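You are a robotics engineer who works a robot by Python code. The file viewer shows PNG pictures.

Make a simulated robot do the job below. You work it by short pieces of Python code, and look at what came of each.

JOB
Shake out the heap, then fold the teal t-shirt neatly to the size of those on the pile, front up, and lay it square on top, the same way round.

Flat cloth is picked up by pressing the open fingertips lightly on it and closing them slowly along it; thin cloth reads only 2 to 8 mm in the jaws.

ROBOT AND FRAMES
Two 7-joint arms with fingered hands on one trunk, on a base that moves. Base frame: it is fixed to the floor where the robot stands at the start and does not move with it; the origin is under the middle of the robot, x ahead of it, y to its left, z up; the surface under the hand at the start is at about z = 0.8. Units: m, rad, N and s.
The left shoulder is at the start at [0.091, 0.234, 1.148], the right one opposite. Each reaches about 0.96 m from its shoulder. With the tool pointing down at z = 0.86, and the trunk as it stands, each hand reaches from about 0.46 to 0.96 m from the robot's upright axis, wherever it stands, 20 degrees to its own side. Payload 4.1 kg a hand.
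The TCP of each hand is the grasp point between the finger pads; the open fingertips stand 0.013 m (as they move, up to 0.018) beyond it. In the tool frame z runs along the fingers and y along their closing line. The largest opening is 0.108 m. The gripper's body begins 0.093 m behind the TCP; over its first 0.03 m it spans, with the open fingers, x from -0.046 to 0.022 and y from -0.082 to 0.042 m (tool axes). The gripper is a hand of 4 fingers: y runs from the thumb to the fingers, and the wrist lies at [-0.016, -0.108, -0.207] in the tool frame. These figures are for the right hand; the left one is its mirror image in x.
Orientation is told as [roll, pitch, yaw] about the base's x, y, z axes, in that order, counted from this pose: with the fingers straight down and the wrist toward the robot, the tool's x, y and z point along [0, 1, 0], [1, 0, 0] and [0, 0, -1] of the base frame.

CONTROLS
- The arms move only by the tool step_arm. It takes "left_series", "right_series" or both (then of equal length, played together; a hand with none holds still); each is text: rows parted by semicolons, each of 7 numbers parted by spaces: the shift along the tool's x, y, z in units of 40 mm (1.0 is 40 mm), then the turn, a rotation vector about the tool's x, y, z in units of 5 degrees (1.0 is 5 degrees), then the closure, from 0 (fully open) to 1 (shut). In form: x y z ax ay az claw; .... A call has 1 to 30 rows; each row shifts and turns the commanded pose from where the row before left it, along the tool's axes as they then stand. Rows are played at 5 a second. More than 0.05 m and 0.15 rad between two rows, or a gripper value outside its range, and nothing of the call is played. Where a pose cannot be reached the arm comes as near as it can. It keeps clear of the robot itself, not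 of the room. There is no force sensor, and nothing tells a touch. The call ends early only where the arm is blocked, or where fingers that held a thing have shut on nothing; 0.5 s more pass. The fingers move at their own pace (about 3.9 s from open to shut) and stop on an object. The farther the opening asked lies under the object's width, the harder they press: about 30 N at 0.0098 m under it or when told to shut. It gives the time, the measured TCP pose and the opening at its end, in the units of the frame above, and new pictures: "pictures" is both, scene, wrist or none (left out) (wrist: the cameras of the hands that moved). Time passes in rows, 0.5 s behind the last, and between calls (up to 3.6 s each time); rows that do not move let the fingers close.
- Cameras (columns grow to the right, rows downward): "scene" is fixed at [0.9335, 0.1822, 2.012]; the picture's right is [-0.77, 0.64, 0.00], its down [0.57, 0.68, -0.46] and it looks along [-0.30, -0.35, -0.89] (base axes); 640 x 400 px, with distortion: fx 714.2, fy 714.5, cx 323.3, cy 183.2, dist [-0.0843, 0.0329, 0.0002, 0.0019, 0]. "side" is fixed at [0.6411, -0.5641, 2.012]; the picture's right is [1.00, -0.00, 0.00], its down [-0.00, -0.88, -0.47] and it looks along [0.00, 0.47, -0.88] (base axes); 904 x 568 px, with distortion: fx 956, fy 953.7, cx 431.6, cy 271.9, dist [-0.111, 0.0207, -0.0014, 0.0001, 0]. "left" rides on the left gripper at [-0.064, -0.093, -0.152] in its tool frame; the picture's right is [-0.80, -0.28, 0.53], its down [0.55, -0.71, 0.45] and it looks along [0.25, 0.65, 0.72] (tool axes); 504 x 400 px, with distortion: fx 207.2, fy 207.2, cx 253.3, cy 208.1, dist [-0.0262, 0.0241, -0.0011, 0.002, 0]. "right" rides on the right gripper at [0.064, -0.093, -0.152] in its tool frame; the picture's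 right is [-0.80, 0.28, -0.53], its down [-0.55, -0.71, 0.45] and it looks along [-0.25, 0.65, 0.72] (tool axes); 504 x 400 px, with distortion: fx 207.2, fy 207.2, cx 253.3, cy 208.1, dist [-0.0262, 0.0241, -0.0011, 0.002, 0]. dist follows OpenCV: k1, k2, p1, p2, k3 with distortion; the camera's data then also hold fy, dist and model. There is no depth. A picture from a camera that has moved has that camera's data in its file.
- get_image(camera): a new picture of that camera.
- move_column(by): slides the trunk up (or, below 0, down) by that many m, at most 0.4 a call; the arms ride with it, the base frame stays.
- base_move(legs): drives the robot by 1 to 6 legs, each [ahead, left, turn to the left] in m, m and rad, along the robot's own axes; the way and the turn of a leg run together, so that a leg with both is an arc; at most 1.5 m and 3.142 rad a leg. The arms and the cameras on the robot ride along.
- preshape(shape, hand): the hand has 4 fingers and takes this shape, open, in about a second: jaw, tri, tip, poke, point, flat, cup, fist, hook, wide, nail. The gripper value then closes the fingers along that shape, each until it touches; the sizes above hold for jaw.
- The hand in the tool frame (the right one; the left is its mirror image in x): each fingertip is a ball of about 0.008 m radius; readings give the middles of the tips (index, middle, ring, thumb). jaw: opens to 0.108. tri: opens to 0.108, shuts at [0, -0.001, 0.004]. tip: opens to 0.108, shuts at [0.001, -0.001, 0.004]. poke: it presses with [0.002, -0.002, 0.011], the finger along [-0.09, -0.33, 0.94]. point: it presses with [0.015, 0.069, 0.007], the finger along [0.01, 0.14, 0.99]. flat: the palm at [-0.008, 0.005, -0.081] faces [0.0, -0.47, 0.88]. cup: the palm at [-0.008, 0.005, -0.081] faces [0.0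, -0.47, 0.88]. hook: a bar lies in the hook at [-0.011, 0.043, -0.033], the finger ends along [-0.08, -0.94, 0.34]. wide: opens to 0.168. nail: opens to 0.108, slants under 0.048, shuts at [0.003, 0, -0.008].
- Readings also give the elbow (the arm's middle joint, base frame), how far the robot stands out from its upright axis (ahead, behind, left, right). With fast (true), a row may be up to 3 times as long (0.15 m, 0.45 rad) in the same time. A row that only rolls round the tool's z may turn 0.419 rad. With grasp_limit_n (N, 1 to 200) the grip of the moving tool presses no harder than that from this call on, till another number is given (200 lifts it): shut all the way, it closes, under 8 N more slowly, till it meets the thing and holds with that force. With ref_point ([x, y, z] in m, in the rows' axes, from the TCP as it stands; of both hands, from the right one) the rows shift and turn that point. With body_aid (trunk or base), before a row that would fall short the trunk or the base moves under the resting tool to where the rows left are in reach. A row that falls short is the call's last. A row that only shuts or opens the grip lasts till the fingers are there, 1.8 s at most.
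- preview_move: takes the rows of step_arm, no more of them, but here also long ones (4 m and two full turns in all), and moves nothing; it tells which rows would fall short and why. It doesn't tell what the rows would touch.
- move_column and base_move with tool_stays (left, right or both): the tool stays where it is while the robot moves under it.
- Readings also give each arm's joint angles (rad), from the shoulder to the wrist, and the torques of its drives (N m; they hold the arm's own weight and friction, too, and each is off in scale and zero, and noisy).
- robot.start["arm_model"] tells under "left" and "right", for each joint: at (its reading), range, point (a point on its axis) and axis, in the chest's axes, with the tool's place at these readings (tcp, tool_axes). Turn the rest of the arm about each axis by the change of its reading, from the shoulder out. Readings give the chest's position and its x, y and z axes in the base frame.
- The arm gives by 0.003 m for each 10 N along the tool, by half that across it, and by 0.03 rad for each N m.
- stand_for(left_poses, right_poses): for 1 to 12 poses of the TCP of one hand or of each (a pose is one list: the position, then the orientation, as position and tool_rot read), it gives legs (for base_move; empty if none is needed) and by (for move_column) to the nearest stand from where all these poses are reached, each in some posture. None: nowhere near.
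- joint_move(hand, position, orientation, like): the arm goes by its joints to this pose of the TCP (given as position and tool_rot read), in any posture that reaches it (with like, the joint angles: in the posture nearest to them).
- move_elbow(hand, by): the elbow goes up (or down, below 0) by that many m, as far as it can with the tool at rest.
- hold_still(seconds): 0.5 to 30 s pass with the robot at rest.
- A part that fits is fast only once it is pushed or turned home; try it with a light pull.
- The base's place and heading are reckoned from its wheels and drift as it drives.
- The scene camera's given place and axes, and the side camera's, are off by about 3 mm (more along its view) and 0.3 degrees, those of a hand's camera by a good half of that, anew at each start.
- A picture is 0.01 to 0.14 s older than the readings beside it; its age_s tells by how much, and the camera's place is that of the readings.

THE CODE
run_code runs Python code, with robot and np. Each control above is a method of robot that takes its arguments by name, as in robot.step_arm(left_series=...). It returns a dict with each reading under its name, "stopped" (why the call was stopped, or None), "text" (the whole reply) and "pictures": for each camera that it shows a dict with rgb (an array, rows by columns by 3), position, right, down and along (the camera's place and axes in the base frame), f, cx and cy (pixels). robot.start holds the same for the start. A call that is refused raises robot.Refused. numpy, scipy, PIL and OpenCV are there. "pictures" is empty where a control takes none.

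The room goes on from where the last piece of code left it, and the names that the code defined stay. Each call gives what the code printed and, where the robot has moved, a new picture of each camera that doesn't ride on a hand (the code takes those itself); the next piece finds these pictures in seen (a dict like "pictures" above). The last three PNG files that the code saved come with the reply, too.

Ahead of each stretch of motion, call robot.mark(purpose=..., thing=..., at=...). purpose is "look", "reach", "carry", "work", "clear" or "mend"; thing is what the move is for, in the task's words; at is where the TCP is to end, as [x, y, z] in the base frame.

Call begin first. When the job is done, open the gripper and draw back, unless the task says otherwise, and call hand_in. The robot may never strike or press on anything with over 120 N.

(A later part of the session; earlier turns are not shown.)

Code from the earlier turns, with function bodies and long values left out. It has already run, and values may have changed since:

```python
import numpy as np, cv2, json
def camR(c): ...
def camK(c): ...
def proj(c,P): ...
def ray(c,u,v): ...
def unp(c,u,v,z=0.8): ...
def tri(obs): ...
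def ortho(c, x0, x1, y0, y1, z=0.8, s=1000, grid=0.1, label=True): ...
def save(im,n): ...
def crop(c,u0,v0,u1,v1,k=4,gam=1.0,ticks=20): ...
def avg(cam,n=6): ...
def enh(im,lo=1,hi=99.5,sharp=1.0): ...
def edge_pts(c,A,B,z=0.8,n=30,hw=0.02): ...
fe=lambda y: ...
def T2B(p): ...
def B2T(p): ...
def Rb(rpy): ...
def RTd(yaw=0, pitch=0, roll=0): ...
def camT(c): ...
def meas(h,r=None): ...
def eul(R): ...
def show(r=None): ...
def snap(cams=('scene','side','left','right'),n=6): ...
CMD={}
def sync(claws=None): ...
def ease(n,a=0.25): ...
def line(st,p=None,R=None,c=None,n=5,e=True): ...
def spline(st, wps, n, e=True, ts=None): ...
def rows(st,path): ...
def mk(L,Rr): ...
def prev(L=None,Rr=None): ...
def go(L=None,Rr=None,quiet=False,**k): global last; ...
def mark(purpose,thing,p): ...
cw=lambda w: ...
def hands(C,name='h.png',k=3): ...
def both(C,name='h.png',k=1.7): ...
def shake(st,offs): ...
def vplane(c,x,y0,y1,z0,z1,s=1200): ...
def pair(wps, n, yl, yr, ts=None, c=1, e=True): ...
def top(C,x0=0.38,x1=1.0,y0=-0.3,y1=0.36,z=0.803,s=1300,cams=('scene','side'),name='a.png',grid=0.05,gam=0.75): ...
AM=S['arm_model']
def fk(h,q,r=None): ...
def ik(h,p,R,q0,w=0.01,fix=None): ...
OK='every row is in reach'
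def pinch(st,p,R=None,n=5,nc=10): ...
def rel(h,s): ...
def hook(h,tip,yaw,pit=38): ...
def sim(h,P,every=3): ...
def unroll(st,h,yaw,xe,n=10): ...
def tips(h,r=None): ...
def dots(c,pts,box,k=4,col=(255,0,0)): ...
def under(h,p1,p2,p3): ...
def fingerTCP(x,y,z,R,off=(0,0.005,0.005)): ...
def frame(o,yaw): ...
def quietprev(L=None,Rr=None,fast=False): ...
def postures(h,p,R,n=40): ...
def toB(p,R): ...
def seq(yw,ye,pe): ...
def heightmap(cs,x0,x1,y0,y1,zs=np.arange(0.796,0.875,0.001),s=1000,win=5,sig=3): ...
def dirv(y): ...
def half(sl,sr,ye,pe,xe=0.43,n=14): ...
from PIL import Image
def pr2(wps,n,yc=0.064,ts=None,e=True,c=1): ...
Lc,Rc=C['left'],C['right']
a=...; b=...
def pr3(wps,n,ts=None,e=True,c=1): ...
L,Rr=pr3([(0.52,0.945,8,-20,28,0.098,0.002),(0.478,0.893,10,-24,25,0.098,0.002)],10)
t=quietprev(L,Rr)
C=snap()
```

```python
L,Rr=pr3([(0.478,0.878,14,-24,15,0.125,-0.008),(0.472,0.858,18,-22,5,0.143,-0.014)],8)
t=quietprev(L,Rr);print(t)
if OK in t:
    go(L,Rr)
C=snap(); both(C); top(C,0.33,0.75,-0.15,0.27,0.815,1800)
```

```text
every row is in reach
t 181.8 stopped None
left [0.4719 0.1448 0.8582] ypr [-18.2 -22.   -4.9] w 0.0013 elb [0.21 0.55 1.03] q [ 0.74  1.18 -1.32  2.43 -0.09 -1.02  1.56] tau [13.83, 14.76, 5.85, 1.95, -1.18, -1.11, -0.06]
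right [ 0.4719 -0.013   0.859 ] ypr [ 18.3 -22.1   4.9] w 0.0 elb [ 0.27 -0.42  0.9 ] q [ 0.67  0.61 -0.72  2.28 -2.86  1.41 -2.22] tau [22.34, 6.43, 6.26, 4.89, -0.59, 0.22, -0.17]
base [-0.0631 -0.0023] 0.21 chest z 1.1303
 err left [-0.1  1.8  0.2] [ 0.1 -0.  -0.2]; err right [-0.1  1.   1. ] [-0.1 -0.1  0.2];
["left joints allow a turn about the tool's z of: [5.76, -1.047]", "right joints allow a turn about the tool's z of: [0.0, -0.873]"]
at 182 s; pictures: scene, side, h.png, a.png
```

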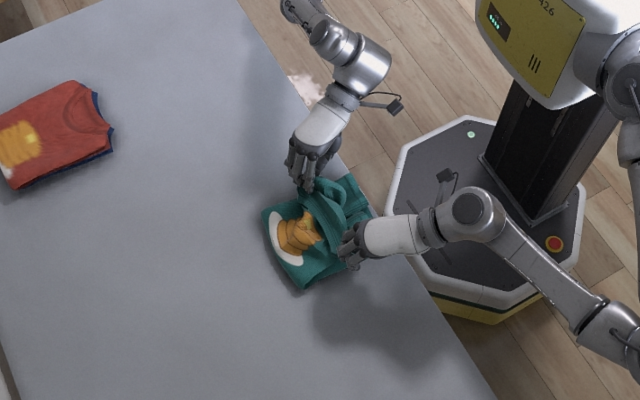

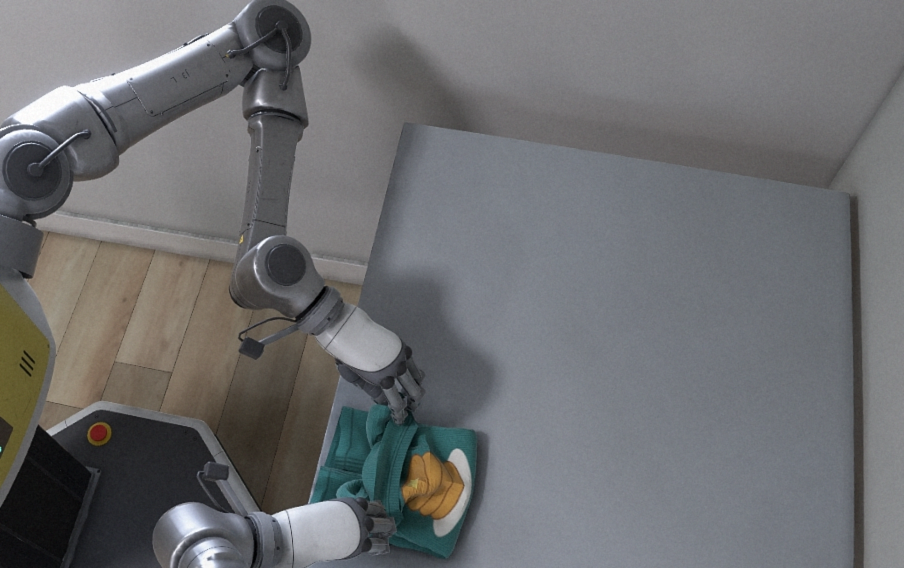

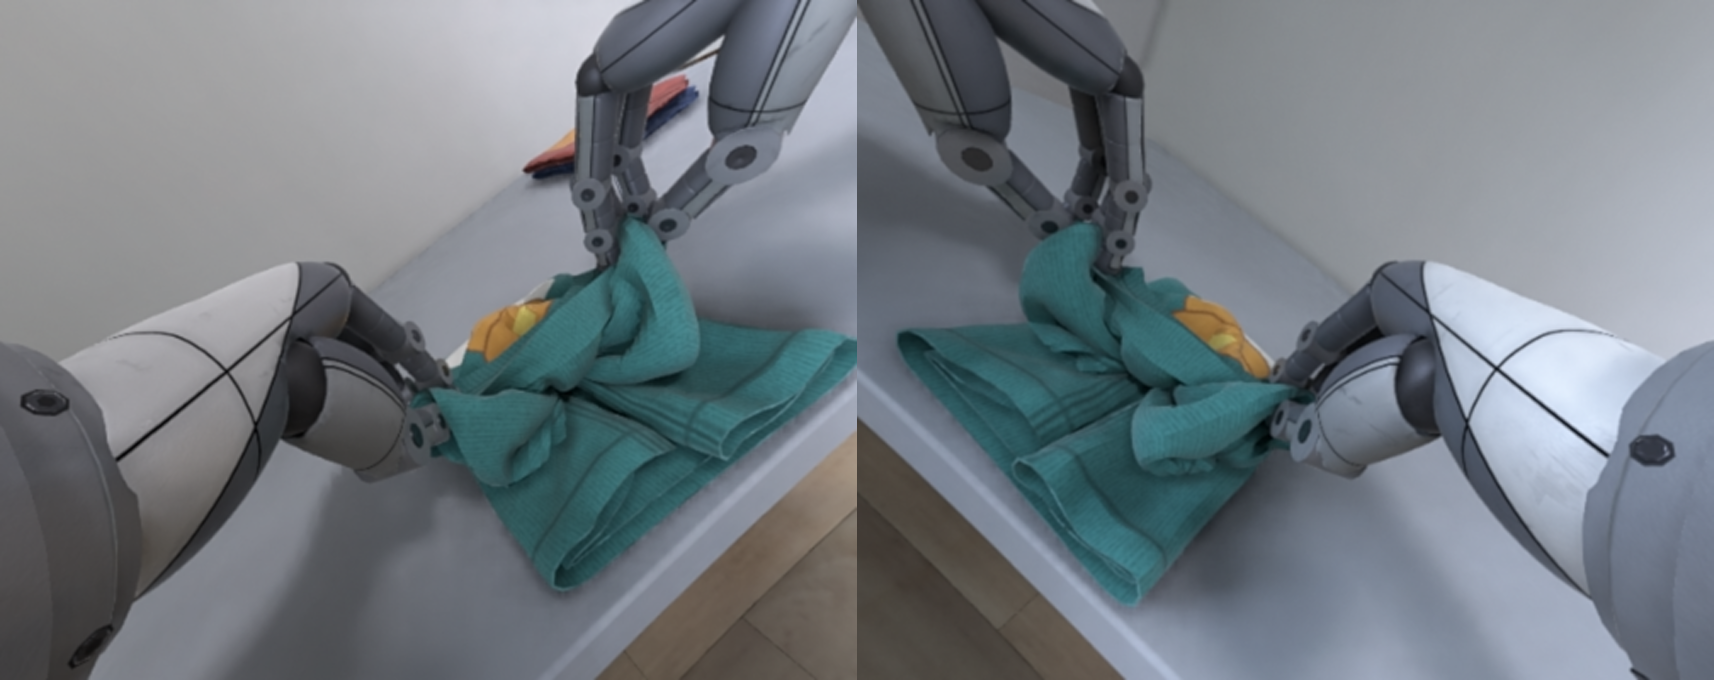

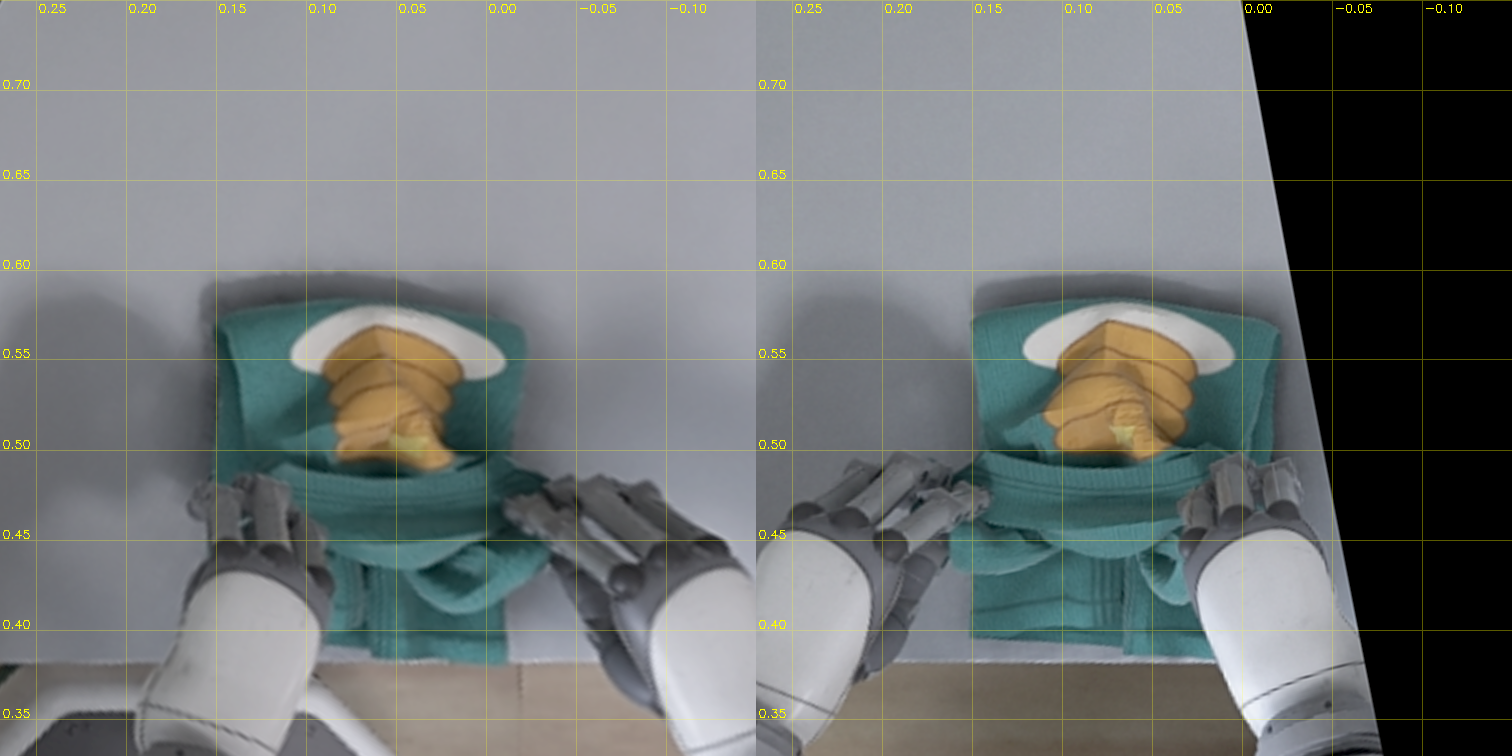

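```python
L,Rr=pr3([(0.44,0.853,22,-20,3,0.145,-0.015)],5)
t=quietprev(L,Rr);print(t)
if OK in t:
    go(L,Rr)
C=snap(); both(C); top(C,0.33,0.65,-0.10,0.22,0.815,2400)
```

```text
every row is in reach
t 183.7 stopped None
left [0.4405 0.1466 0.8532] ypr [-22.  -20.1  -3. ] w 0.0006 elb [0.2  0.56 1.04] q [ 0.72  1.21 -1.35  2.49 -0.1  -1.03  1.51] tau [12.15, 14.65, 5.57, 2.11, -1.32, -1.09, -0.04]
right [ 0.4401 -0.0135  0.8538] ypr [ 22.  -20.2   3.1] w 0.0 elb [ 0.27 -0.42  0.9 ] q [ 0.67  0.63 -0.75  2.35 -2.83  1.45 -2.23] tau [20.74, 6.79, 5.94, 4.15, -0.5, 0.36, -0.22]
base [-0.0631 -0.0023] 0.21 chest z 1.1302
 err left [0.5 1.6 0.2] [-0.  -0.1 -0. ]; err right [0.1 1.5 0.8] [ 0.2 -0.2  0.1];
["left joints allow a turn about the tool's z of: [4.712, -0.175]", "right joints allow a turn about the tool's z of: [0.0, -0.873]"]
at 185 s; pictures: scene, side, h.png, a.png
```

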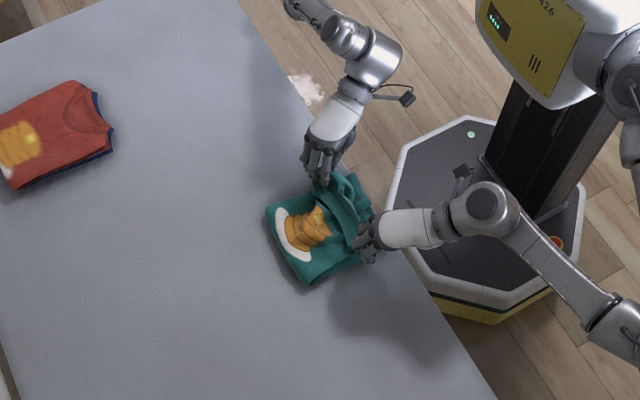

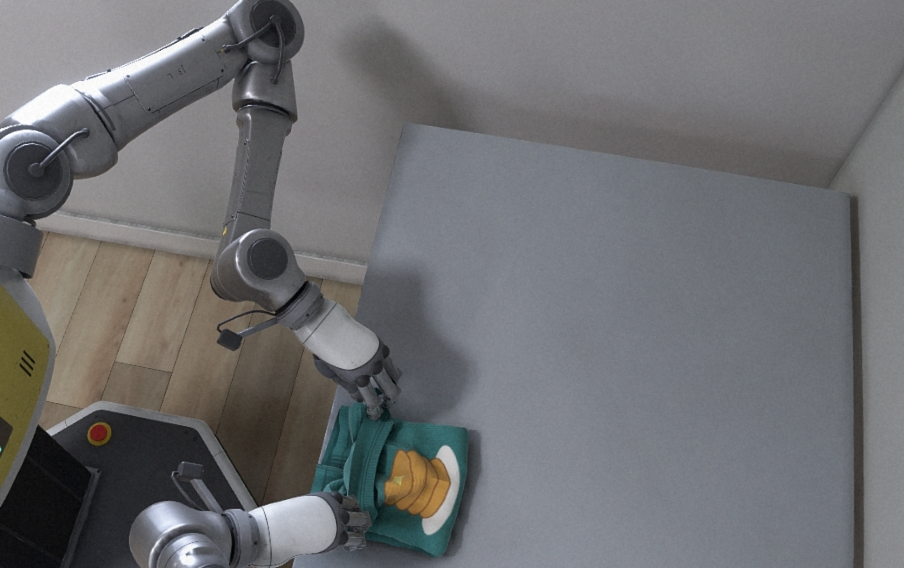

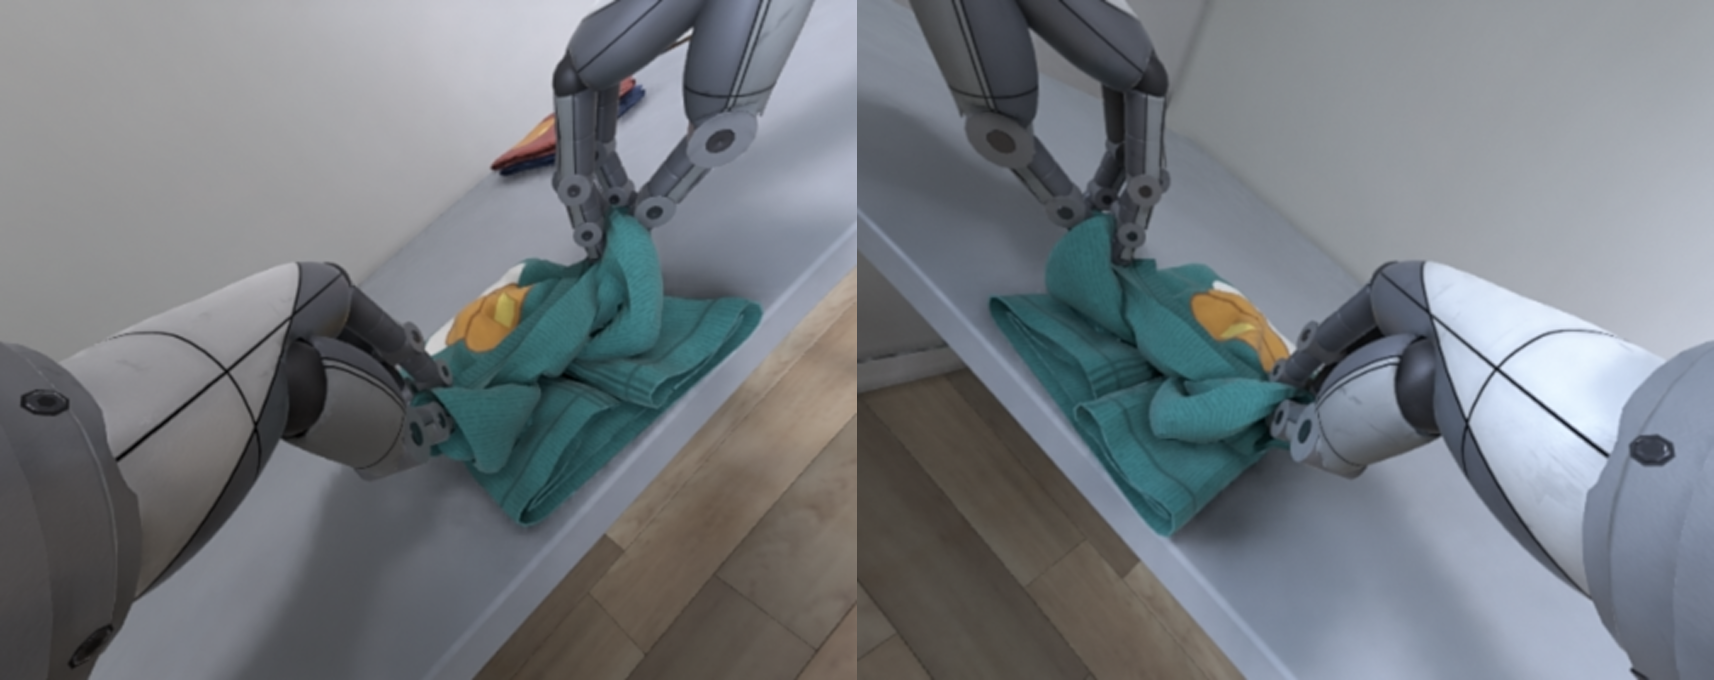

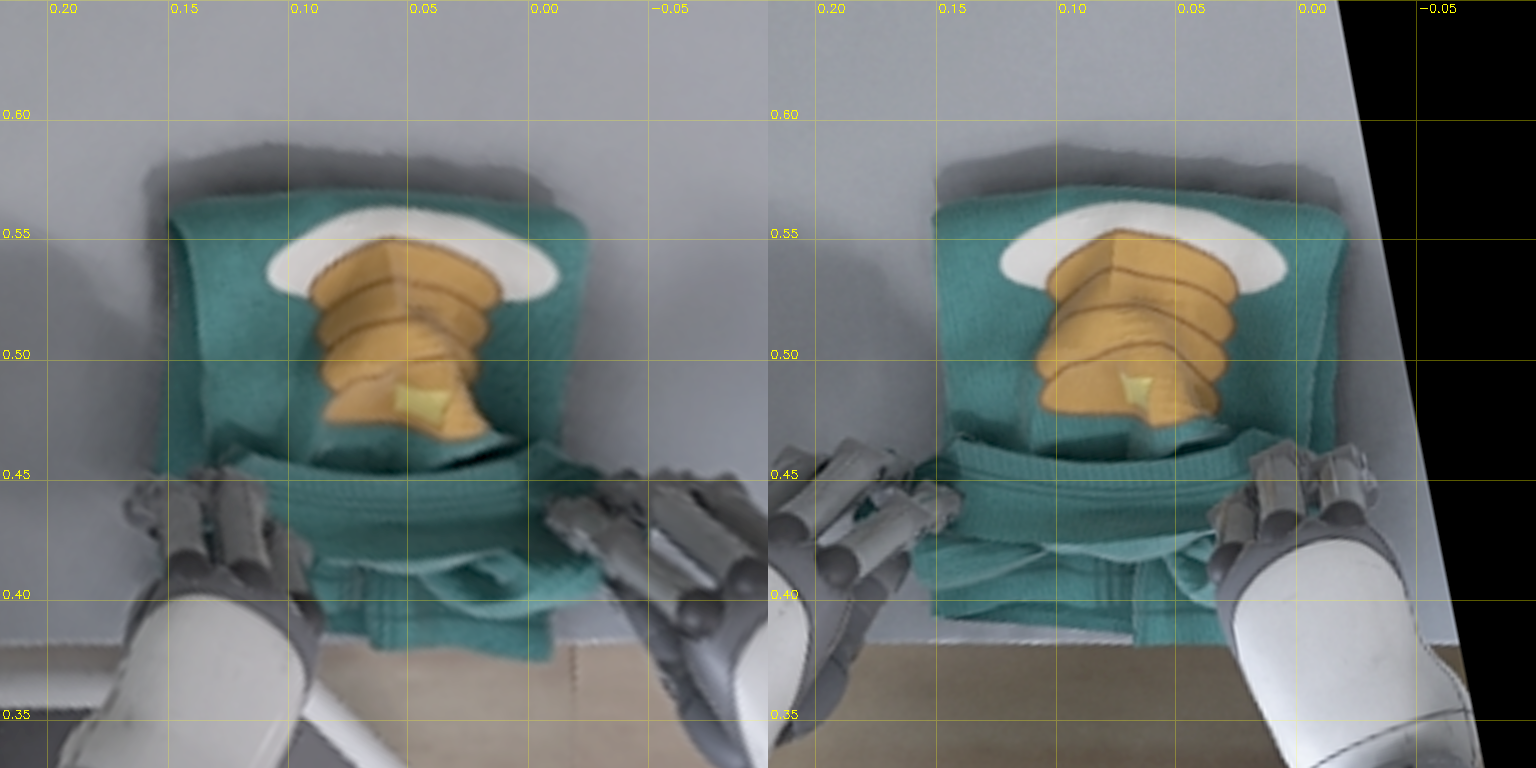

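```python
C=snap()
a=crop(C['left'],220,110,470,330,k=4,gam=0.8); b=crop(C['right'],50,110,300,330,k=4,gam=0.8)
Image.fromarray(np.hstack([np.array(a),np.array(b)]).astype(np.uint8)).save('h.png')
a=crop(C['scene'],250,160,400,310,k=6,gam=0.7); b=crop(C['side'],300,390,480,570,k=5,gam=0.7)
a=np.array(a);b=np.array(b);hh=min(a.shape[0],b.shape[0])
Image.fromarray(np.hstack([a[:hh],b[:hh]]).astype(np.uint8)).save('a.png')
```

```text
at 190 s; pictures: h.png, a.png
```

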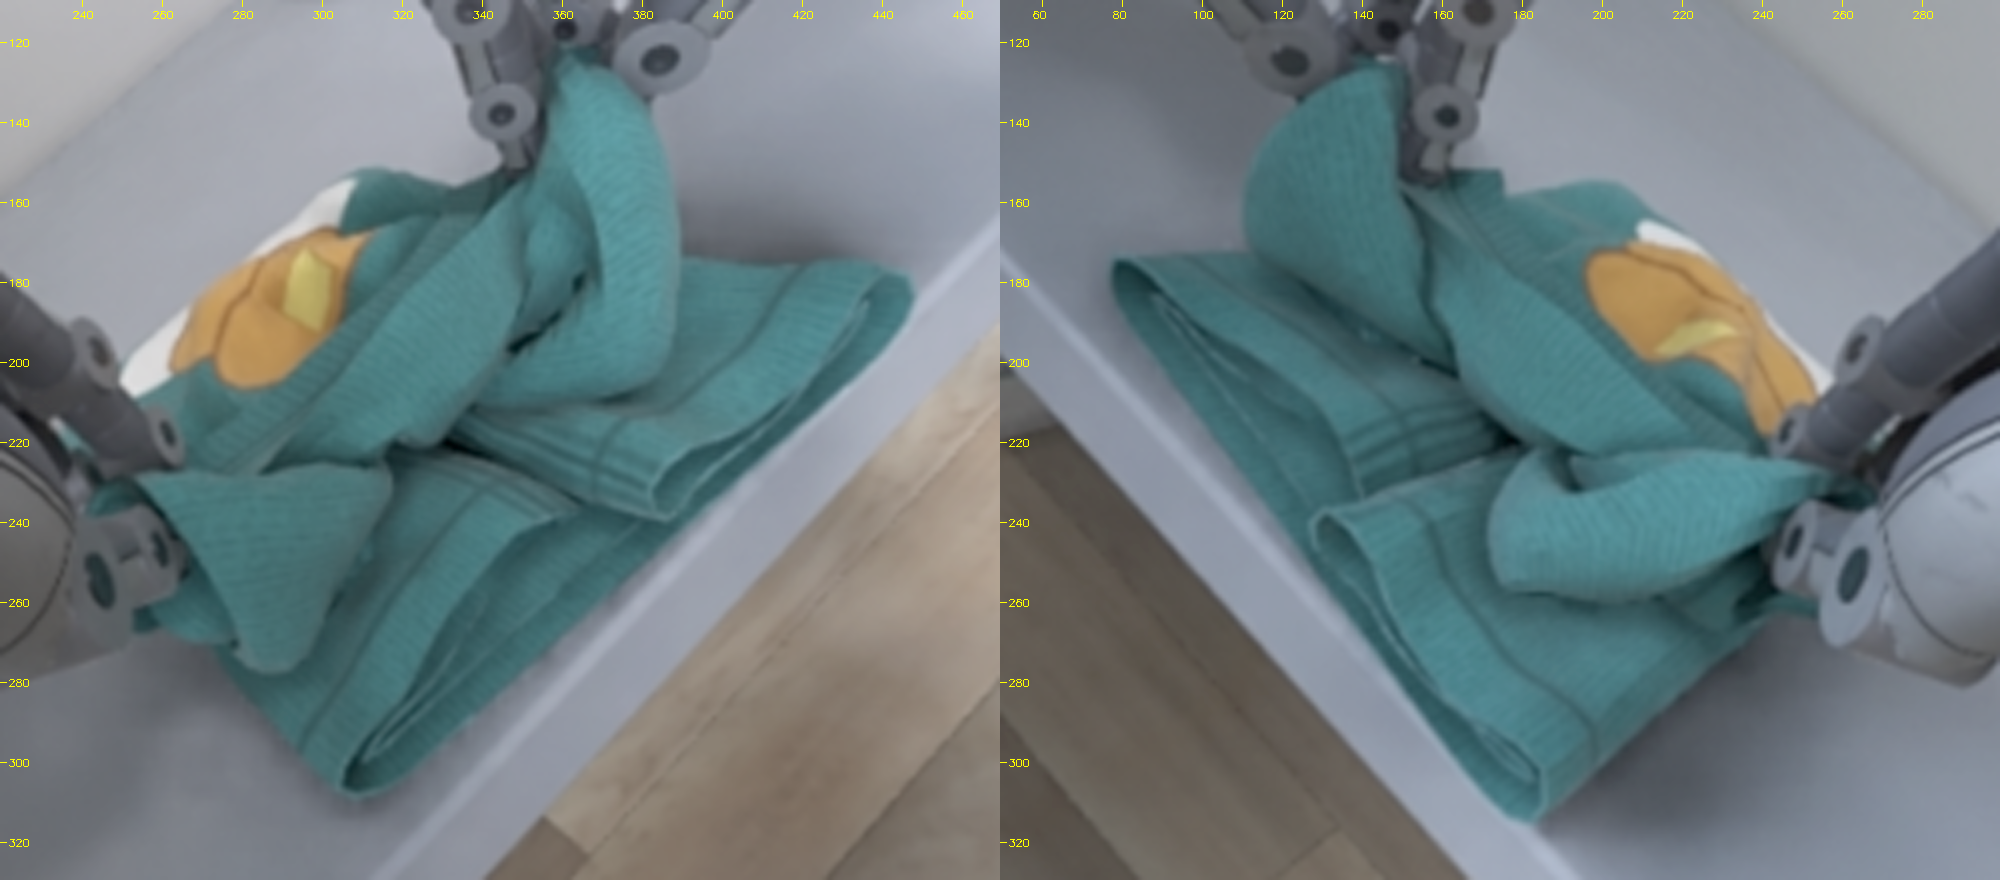

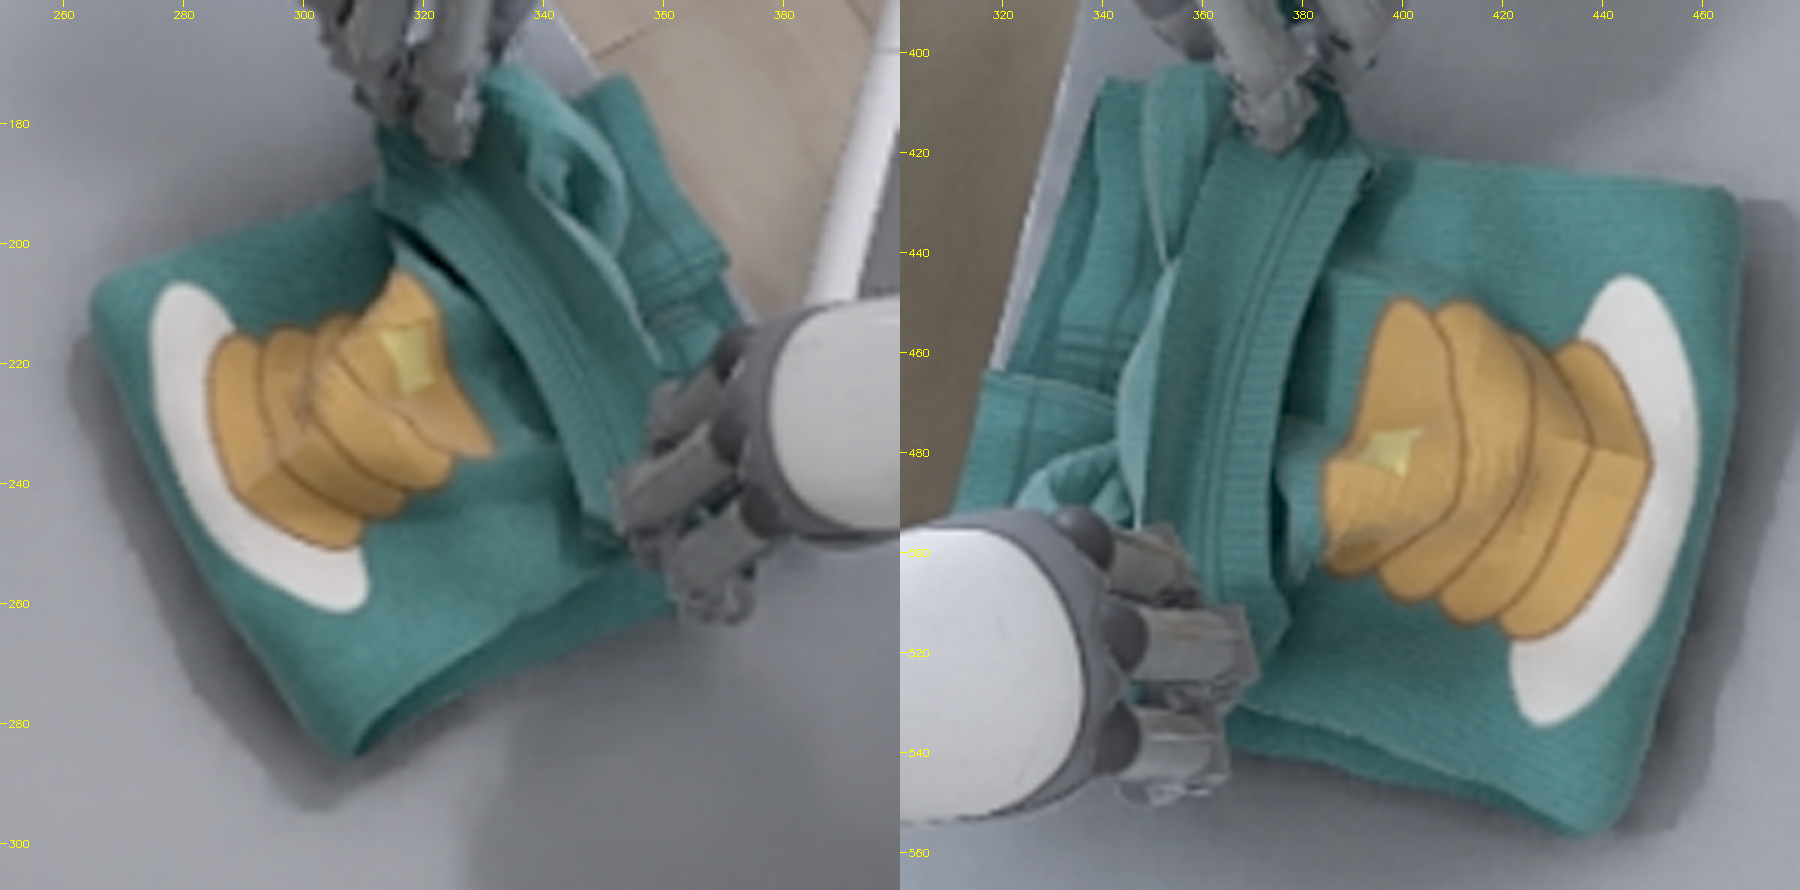

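```python
S,D=C['scene'],C['side']
for nm,a,b in [('butter',(317,218),(397,480)),('vertex',(290,243),(450,482)),('plateR',(280,207),(428,534)),('plateL',(307,261),(445,445)),('printL',(332,235),(399,449)),('printR',(316,204),(386,503)),('cornerL',(309,285),(466,428)),('cornerR',(265,210),(438,556))]:
    P,r=tri([(S,*a),(D,*b)]);print(nm,P.round(3),r)
H,q=heightmap([S,D],0.37,0.59,-0.04,0.17)
print(H.shape)
np.set_printoptions(linewidth=200)
print(((H[5::12,5::12]-0.801)*1000).round().astype(int))
```

```text
butter [0.49  0.056 0.85 ] [0. 0.]
vertex [0.554 0.07  0.836] [0.001 0.001]
plateR [ 0.538 -0.     0.84 ] [0.002 0.002]
plateL [0.541 0.115 0.837] [0.0014 0.0014]
printL [0.483 0.097 0.847] [0.001 0.001]
printR [0.479 0.027 0.843] [0.0027 0.0027]
cornerL [0.56  0.15  0.819] [0.0019 0.0019]
cornerR [ 0.557 -0.02   0.813] [0.0013 0.0013]
(220, 210)
[[-3  3 10  7  7  5 17 22 29 10  9 41 53 16 -5 33 67 73]
 [-2  0  5 13 17 19 26 30 27 21 19 13 30 13 -5 -3 34 53]
 [ 2 73 30 29 37 38 36 34 37 36 37 31 33 37 13  1  6 46]
 [ 0  1 59 36 36 38 35 36 40 34 29 32 33 37 38 65 32 39]
 [-2  4 17 34 35 33 35 40 45 40 28 30 34 39 39 11 10 37]
 [-5  2 49 61 33 34 36 52 53 45 33 26 32 40 50 10 45 34]
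 [-4 43 73 34 73 39 50 56 54 56 24 27 28 26 50 73 11 39]
 [33 30  4 39  6 45 49 55 54 55 45 25 26 12 28 73  8 48]
 [13  8 30 30 40 43 48 46 37 52 48 29 32 29 39 73 17 34]
 [ 1 19 15 31 37 73 46 43 36  3 51 48 48 17 38 -5  0  9]
 [-2 73 70 48 30 -5 73 59 55 53 47 48 48 27 31 -5 36 -5]
 [67 -4 39 34 15 -4 39 58 52 51 51 49 48 15 12 56 68 -2]
 [-3 24 73 66 59 47 53 59 61 64 61 59 29 18 24 54 55 62]
 [13  0 47 21 54  4 17 70 67 60 54 56 -1 12 44 55 41 73]
 [46 -5 73  7 55 15 50 72 47 48 68 47 68 -5 56 49 66 23]
 [38 45 73 14 65 63 49 27 19 24 27 32 59 38 49 16 22 37]
 [36 54 47 72 45 -4 41 29 15 58 22 29 -5 65 -4 58 27 32]
 [67 72 -3 -5  7 -5 42 14 12  5 -4 -3 -5  3 24  4 73 69]]
at 190 s; pictures: none, as the robot has not moved
```

```python
mark('work','teal t-shirt (let go of the shoulders and brush the collar open)',[0.452,0.064,0.87])
c=cw(0.085)
L,Rr=pr3([(0.443,0.857,22,-15,2,0.145,-0.015),(0.455,0.872,22,-4,0,0.138,-0.008)],14,ts=[0,0.4,1],c=c,e=False)
# claw ramp over the rows
cs=np.linspace(1,c,15)[1:]
L=[(p,R,k) for (p,R,_),k in zip(L,cs)];Rr=[(p,R,k) for (p,R,_),k in zip(Rr,cs)]
t=quietprev(L,Rr);print(t,c)
if OK in t:
    go(L,Rr)
C=snap(); both(C); top(C,0.33,0.65,-0.10,0.22,0.835,2400)
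print(tips('left').round(3),tips('right').round(3))
```

```text
every row is in reach 0.2129629629629629
t 193.0 stopped None
left [0.4545 0.1404 0.8721] ypr [-22.4  -4.2  -0.2] w 0.0606 elb [0.26 0.53 1.1 ] q [ 1.05  1.18 -1.39  2.5   0.47 -1.18  1.39] tau [15.31, 9.52, 7.42, 2.75, -1.68, 0.08, 0.09]
right [ 0.4559 -0.0079  0.8728] ypr [22.  -4.2 -0.2] w 0.0678 elb [ 0.33 -0.38  0.94] q [ 0.86  0.54 -0.7   2.15 -2.55  1.68 -2.3 ] tau [26.37, 3.96, 5.95, 3.73, -0.21, -0.54, 0.02]
base [-0.0631 -0.0023] 0.21 chest z 1.1309
 err left [-0.5  2.4  0.1] [-0.2 -0.1 -0.4]; err right [0.9 0.1 0.8] [-0.1 -0.2  0. ];
["left joints allow a turn about the tool's z of: [1.047, -1.396]", "right joints allow a turn about the tool's z of: [5.411, -0.698]"]
[[0.487 0.117 0.871]
 [0.495 0.133 0.871]
 [0.502 0.151 0.874]
 [0.419 0.16  0.865]] [[ 0.491  0.017  0.871]
 [ 0.498 -0.001  0.871]
 [ 0.507 -0.018  0.875]
 [ 0.418 -0.029  0.867]]
at 193 s; pictures: scene, side, h.png, a.png
```

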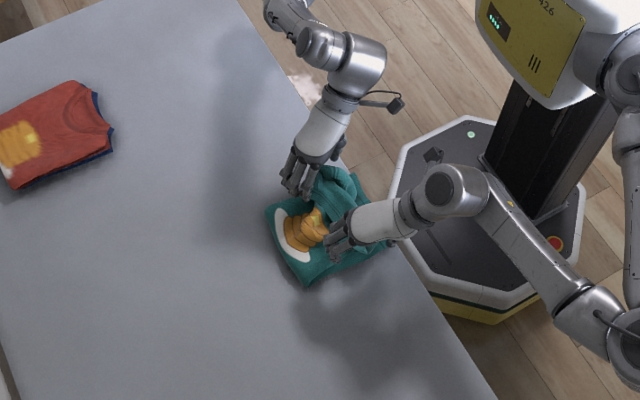

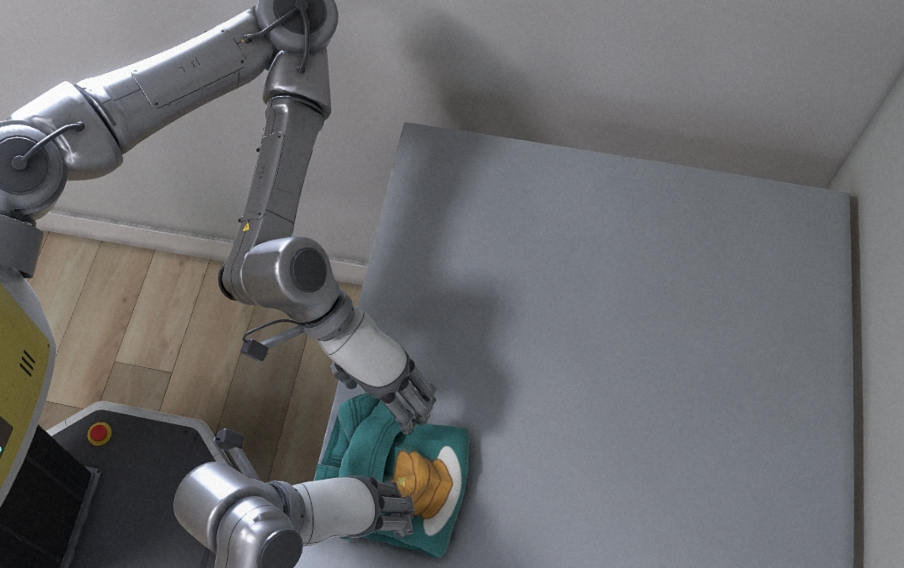

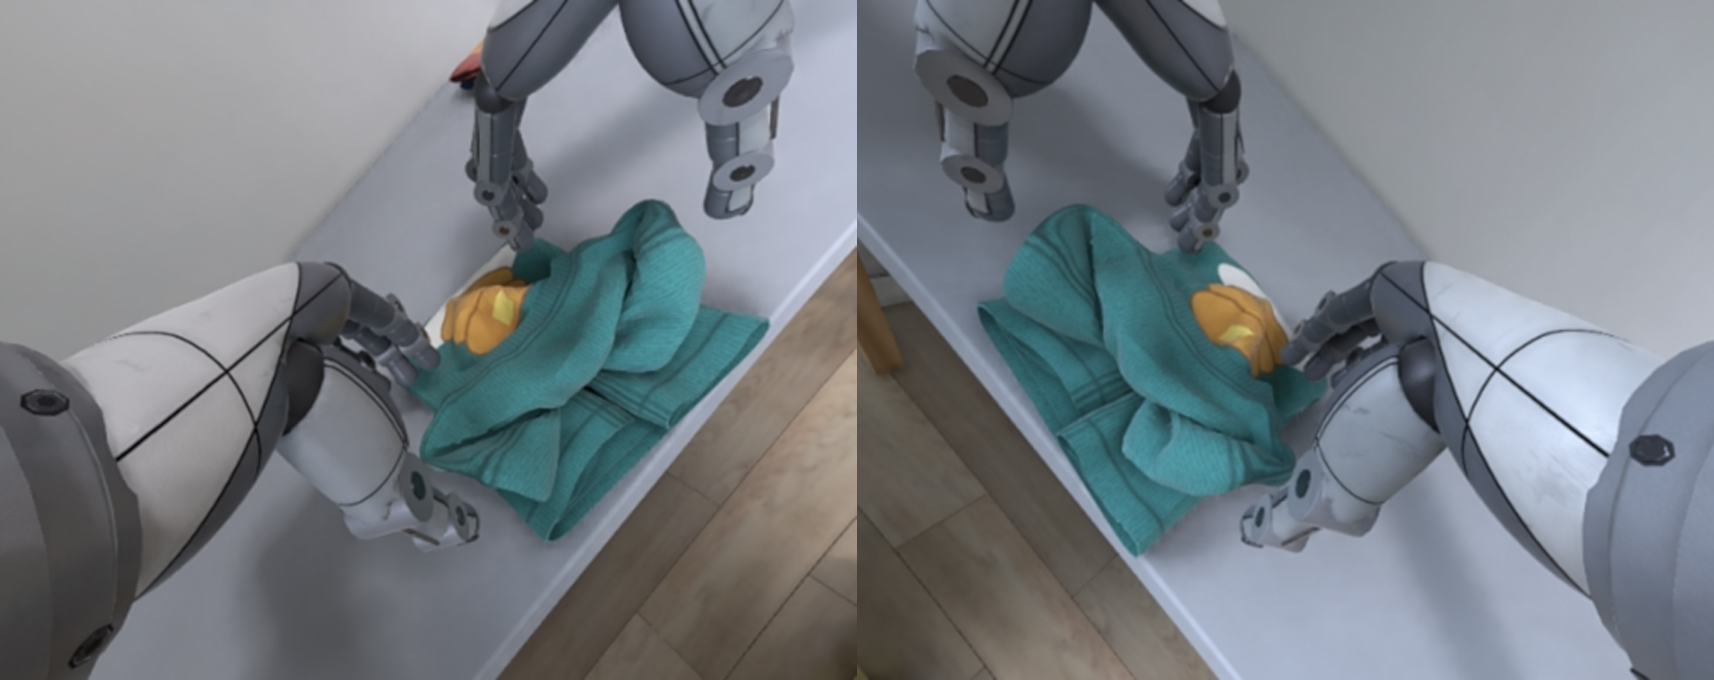

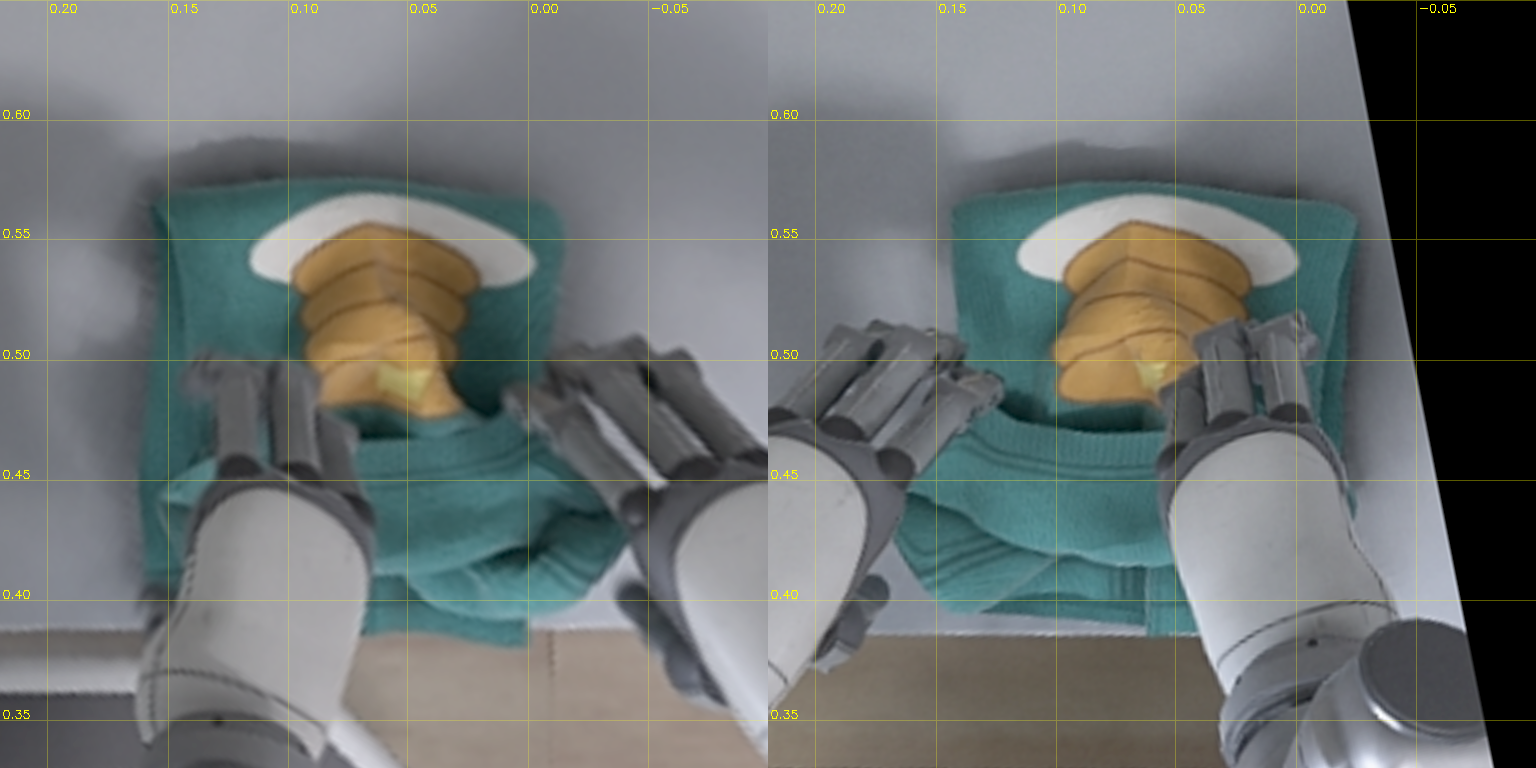

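```python
print({h:[np.round(j['range'],2).tolist() for j in robot.start['arm_model'][h]['joints']] if 'joints' in robot.start['arm_model'][h] else list(robot.start['arm_model'][h].keys()) for h in ('left','right')})
S=C['scene']
for u,v in [(0,0),(320,0),(639,0),(639,200),(639,399)]: print((u,v),np.round(unp(S,u,v,0.0),2))
H,q=heightmap([C['left'],C['right']],0.38,0.52,-0.05,0.18,zs=np.arange(0.796,0.885,0.001))
print(((H[5::10,5::12]-0.801)*1000).round().astype(int))
a=crop(C['left'],220,110,470,330,k=4,gam=0.8); b=crop(C['right'],50,110,300,330,k=4,gam=0.8)
Image.fromarray(np.hstack([np.array(a),np.array(b)]).astype(np.uint8)).save('h.png')
```

```text
{'left': ['at', 'range', 'point', 'axis', 'slides', 'tcp', 'tool_axes'], 'right': ['at', 'range', 'point', 'axis', 'slides', 'tcp', 'tool_axes']}
(0, 0) [ 0.92 -1.66  0.  ]
(320, 0) [-0.13 -1.06  0.  ]
(639, 0) [-1.18 -0.49  0.  ]
(639, 200) [-0.62  0.15  0.  ]
(639, 399) [-0.21  0.64  0.  ]
[[75 77 53 72 35 34 44 45 47 45 45  9 13 25 29 44 -5 83  0]
 [79 -3 30 -5 42 39 45 44 44 37 46 15 31 33 41 36 38  5 44]
 [83 48 39 -4 71 63 42 43 39 33 40 45 36 46 46  2 28 29 49]
 [26 71 46 41 37 68 50 41 42 35 35 41 75 45 13 16  7 33 36]
 [-5 60 48 75 53 73 75 40 47 77  3 41 43 47 27 29 44 -4 -5]
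 [43 60 58 53 56 58 58 55 53 81 20 42 45 50 52 43 56 59 -5]
 [36 61 57 53 53 63 57 55 53 54 48 46 47 49 54 54 62 73  8]
 [36 63 58 52 50 52 47 55 18 50 48 50 51 52 56 59 65 63 33]
 [14 13 65 53 51 51 50 55 27 53 51 52 49 53 58 67 61 59 77]
 [-5 57 64 60 55 45 45 23 32 47 17 16 47 52 54 67 60 59 -4]
 [-3 30 59 39 25 24  2 17 16 75 16 16 40 14 31 28 49 32  6]
 [-3 22  7  2  5  5  1 30 14  9 17 16 18 28 -5 -4 60 -3 -5]
 [ 0 -5  6  4  8 -1  4 -1  1 10 17 10  9 10 16 10  0 61 -5]
 [19 -5 -5 -5 -5 -5  4  0  1 -5  3  3  3  4  0 -5  9  4  4]]
at 193 s; pictures: h.png
```

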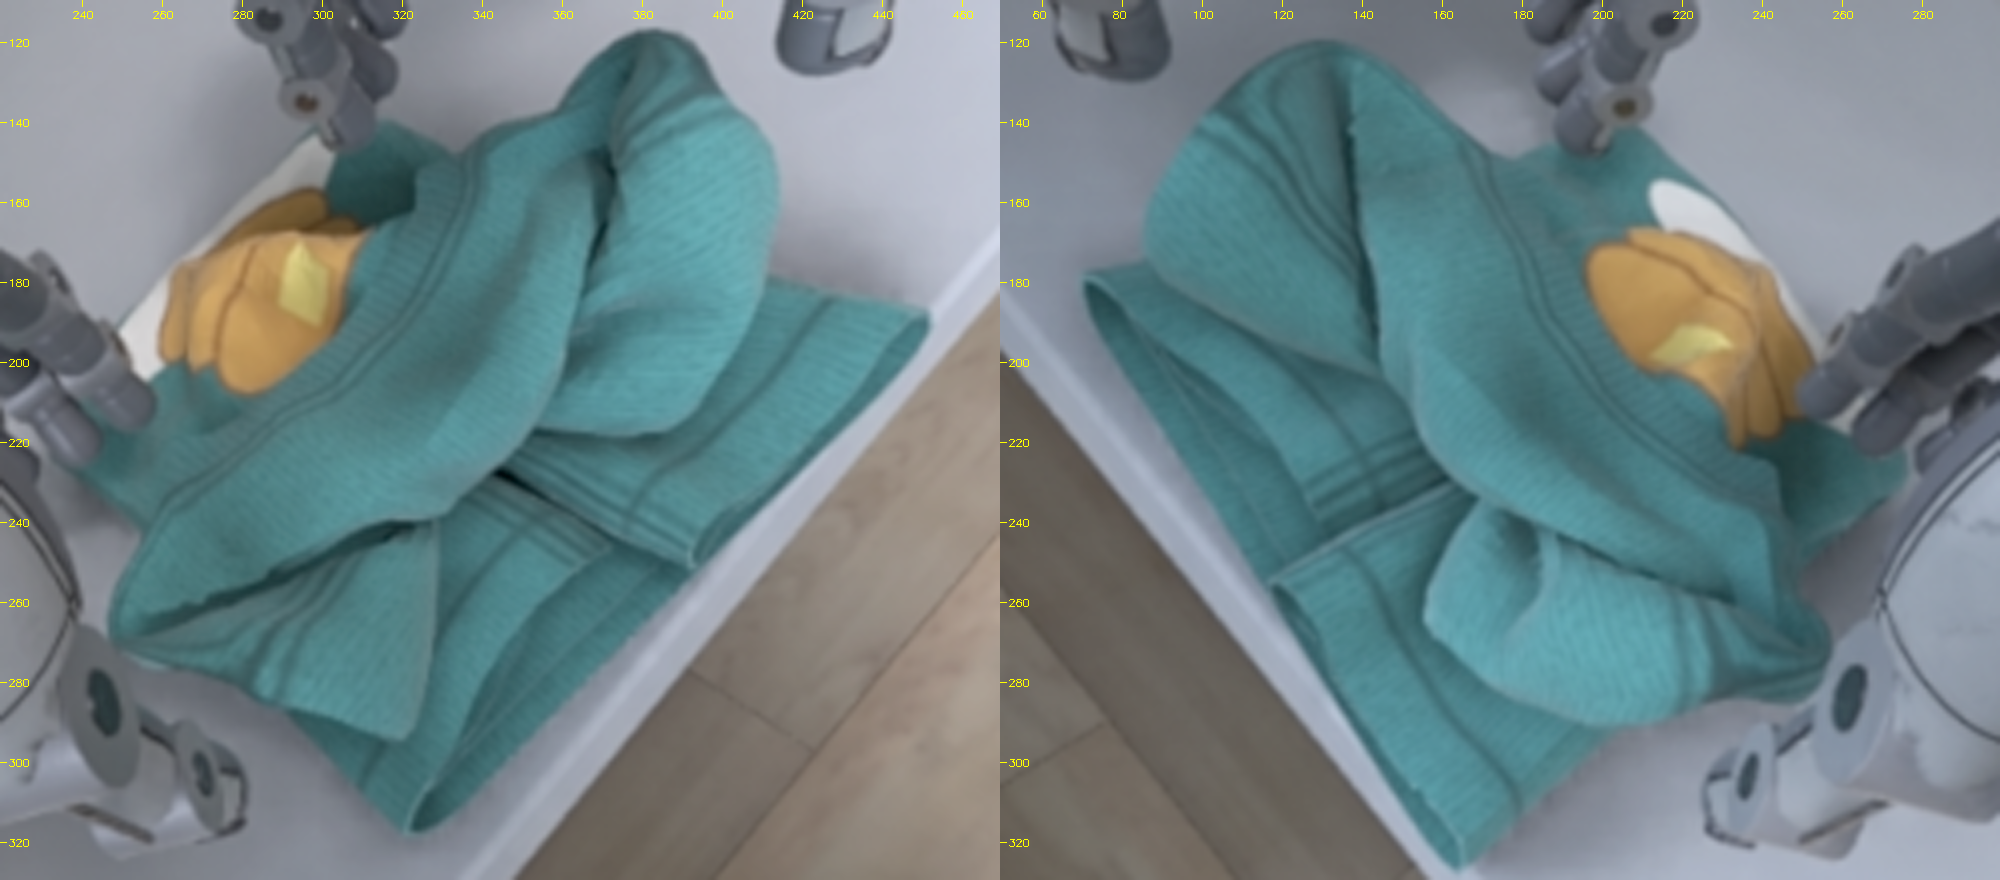

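```python
print(np.round(AM['left']['range'],2).tolist());print(np.round(AM['right']['range'],2).tolist())
for back in (0.13,0.19,0.25):
  print('back',back)
  for h,s in (('left',1),('right',-1)):
    st=CMD[h]; y=0.064+s*0.066
    d=np.array([back,0,0])
    P=spline(st,[(st[0]+d,None,None),([0.435+back,y,0.85],RTd(-s*22,5),0),([0.28+back,y,0.85],RTd(-s*22,5),0),([0.30+back,y,0.80],RTd(-s*22,-42),0),([0.362+back,y,0.805],RTd(-s*22,-42),0)],25,False,ts=[0,1,2,3,4,5])
    sim(h,P,5)
```

```text
[[-1.15, 2.97], [-0.4, 2.57], [-2.57, 2.57], [0.03, 2.51], [-2.86, 2.86], [-2.01, 2.01], [-3.0, 3.0]]
[[-1.15, 2.97], [-0.4, 2.57], [-2.57, 2.57], [0.03, 2.51], [-2.86, 2.86], [-2.01, 2.01], [-3.0, 3.0]]
back 0.13
left 4 [ 1.17  1.05 -1.37  2.09  0.69 -0.98  1.19] 0.0 elb [0.31 0.49 1.11] wr [0.48 0.2  1.07]
left 9 [ 1.23  1.01 -1.41  2.07  0.86 -1.06  1.14] 0.0 elb [0.33 0.48 1.11] wr [0.49 0.18 1.07]
left 14 [ 1.63  1.11 -2.09  2.51  0.45 -0.98  1.78] 0.0002 elb [0.32 0.48 1.23] wr [0.33 0.18 1.07]
left 19 [ 1.18  0.98 -2.28  2.22 -0.89 -1.45  2.3 ] 0.0 elb [0.31 0.48 1.08] wr [0.23 0.23 0.88]
left 24 [ 1.26  0.99 -2.23  2.1  -0.82 -1.3   2.39] 0.0 elb [0.32 0.48 1.1 ] wr [0.3  0.23 0.89]
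right 4 [ 0.95  0.51 -0.66  1.71 -2.48  1.43 -2.54] 0.0 elb [ 0.35 -0.36  0.97] wr [ 0.48 -0.07  1.07]
right 9 [ 0.97  0.47 -0.68  1.64 -2.42  1.52 -2.56] 0.0 elb [ 0.35 -0.34  0.97] wr [ 0.49 -0.05  1.07]
right 14 [ 0.86  0.49 -0.74  2.13 -2.47  1.79 -2.25] 0.0 elb [ 0.33 -0.36  0.93] wr [ 0.33 -0.05  1.07]
right 19 [ 1.93 -0.2  -2.51  2.2  -2.86  1.88 -0.06] 0.0 elb [ 0.34 -0.01  1.19] wr [ 0.23 -0.1   0.88]
right 24 [ 2.   -0.18 -2.57  2.09 -2.86  1.69 -0.02] 0.0054 elb [ 0.34 -0.01  1.21] wr [ 0.29 -0.09  0.89]
back 0.19
left 4 [ 1.22  0.98 -1.38  1.89  0.79 -0.9   1.07] 0.0 elb [0.33 0.47 1.11] wr [0.54 0.2  1.07]
left 9 [ 1.27  0.93 -1.42  1.86  0.96 -0.99  1.01] 0.0 elb [0.35 0.45 1.12] wr [0.55 0.18 1.07]
left 14 [ 1.16  1.09 -1.43  2.37  0.71 -1.18  1.33] 0.0 elb [0.3  0.5  1.11] wr [0.39 0.18 1.07]
left 19 [ 0.48  1.01 -1.27  2.1  -0.83 -0.85  1.81] 0.0 elb [0.17 0.53 0.94] wr [0.29 0.23 0.88]
left 24 [ 0.58  0.97 -1.24  1.96 -0.76 -0.75  1.84] 0.0 elb [0.2  0.52 0.95] wr [0.36 0.23 0.89]
right 4 [ 1.01  0.47 -0.64  1.48 -2.46  1.32 -2.67] 0.0 elb [ 0.36 -0.34  0.98] wr [ 0.54 -0.07  1.07]
right 9 [ 1.03  0.43 -0.67  1.4  -2.4   1.42 -2.69] 0.0 elb [ 0.37 -0.32  0.98] wr [ 0.55 -0.05  1.07]
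right 14 [ 0.9   0.5  -0.72  1.96 -2.45  1.68 -2.37] 0.0 elb [ 0.34 -0.36  0.95] wr [ 0.39 -0.05  1.07]
right 19 [ 1.99 -0.19 -2.57  2.08 -2.86  1.7  -0.02] 0.0056 elb [ 0.34 -0.01  1.21] wr [ 0.29 -0.09  0.88]
right 24 [ 2.01 -0.12 -2.57  1.95 -2.86  1.52 -0.09] 0.0141 elb [ 0.35 -0.03  1.23] wr [ 0.34 -0.07  0.89]
back 0.25
left 4 [ 1.28  0.89 -1.39  1.65  0.92 -0.83  0.92] 0.0 elb [0.35 0.44 1.11] wr [0.6  0.2  1.07]
left 9 [ 1.32  0.84 -1.42  1.62  1.08 -0.92  0.85] 0.0 elb [0.37 0.42 1.12] wr [0.61 0.18 1.07]
left 14 [ 1.2   1.04 -1.42  2.18  0.81 -1.1   1.21] 0.0 elb [0.31 0.49 1.11] wr [0.45 0.18 1.07]
left 19 [ 0.47  0.92 -1.11  1.95 -0.73 -0.69  1.71] 0.0 elb [0.18 0.51 0.92] wr [0.35 0.23 0.88]
left 24 [ 0.57  0.87 -1.09  1.79 -0.68 -0.6   1.73] 0.0 elb [0.21 0.49 0.92] wr [0.42 0.23 0.89]
right 4 [ 1.08  0.41 -0.62  1.21 -2.43  1.21 -2.81] 0.0 elb [ 0.38 -0.31  1.  ] wr [ 0.6  -0.07  1.07]
right 9 [ 1.11  0.37 -0.64  1.13 -2.38  1.31 -2.83] 0.0 elb [ 0.38 -0.29  1.  ] wr [ 0.61 -0.05  1.07]
right 14 [ 0.94  0.48 -0.69  1.76 -2.43  1.58 -2.49] 0.0 elb [ 0.35 -0.35  0.96] wr [ 0.45 -0.05  1.07]
right 19 [ 0.22  0.28 -0.35  1.93 -2.86  0.64 -3.  ] 0.0123 elb [ 0.13 -0.33  0.78] wr [ 0.37 -0.13  0.88]
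right 24 [ 0.35  0.26 -0.34  1.76 -2.86  0.61 -3.  ] 0.0079 elb [ 0.17 -0.32  0.79] wr [ 0.43 -0.12  0.89]
at 193 s; pictures: none, as the robot has not moved
```

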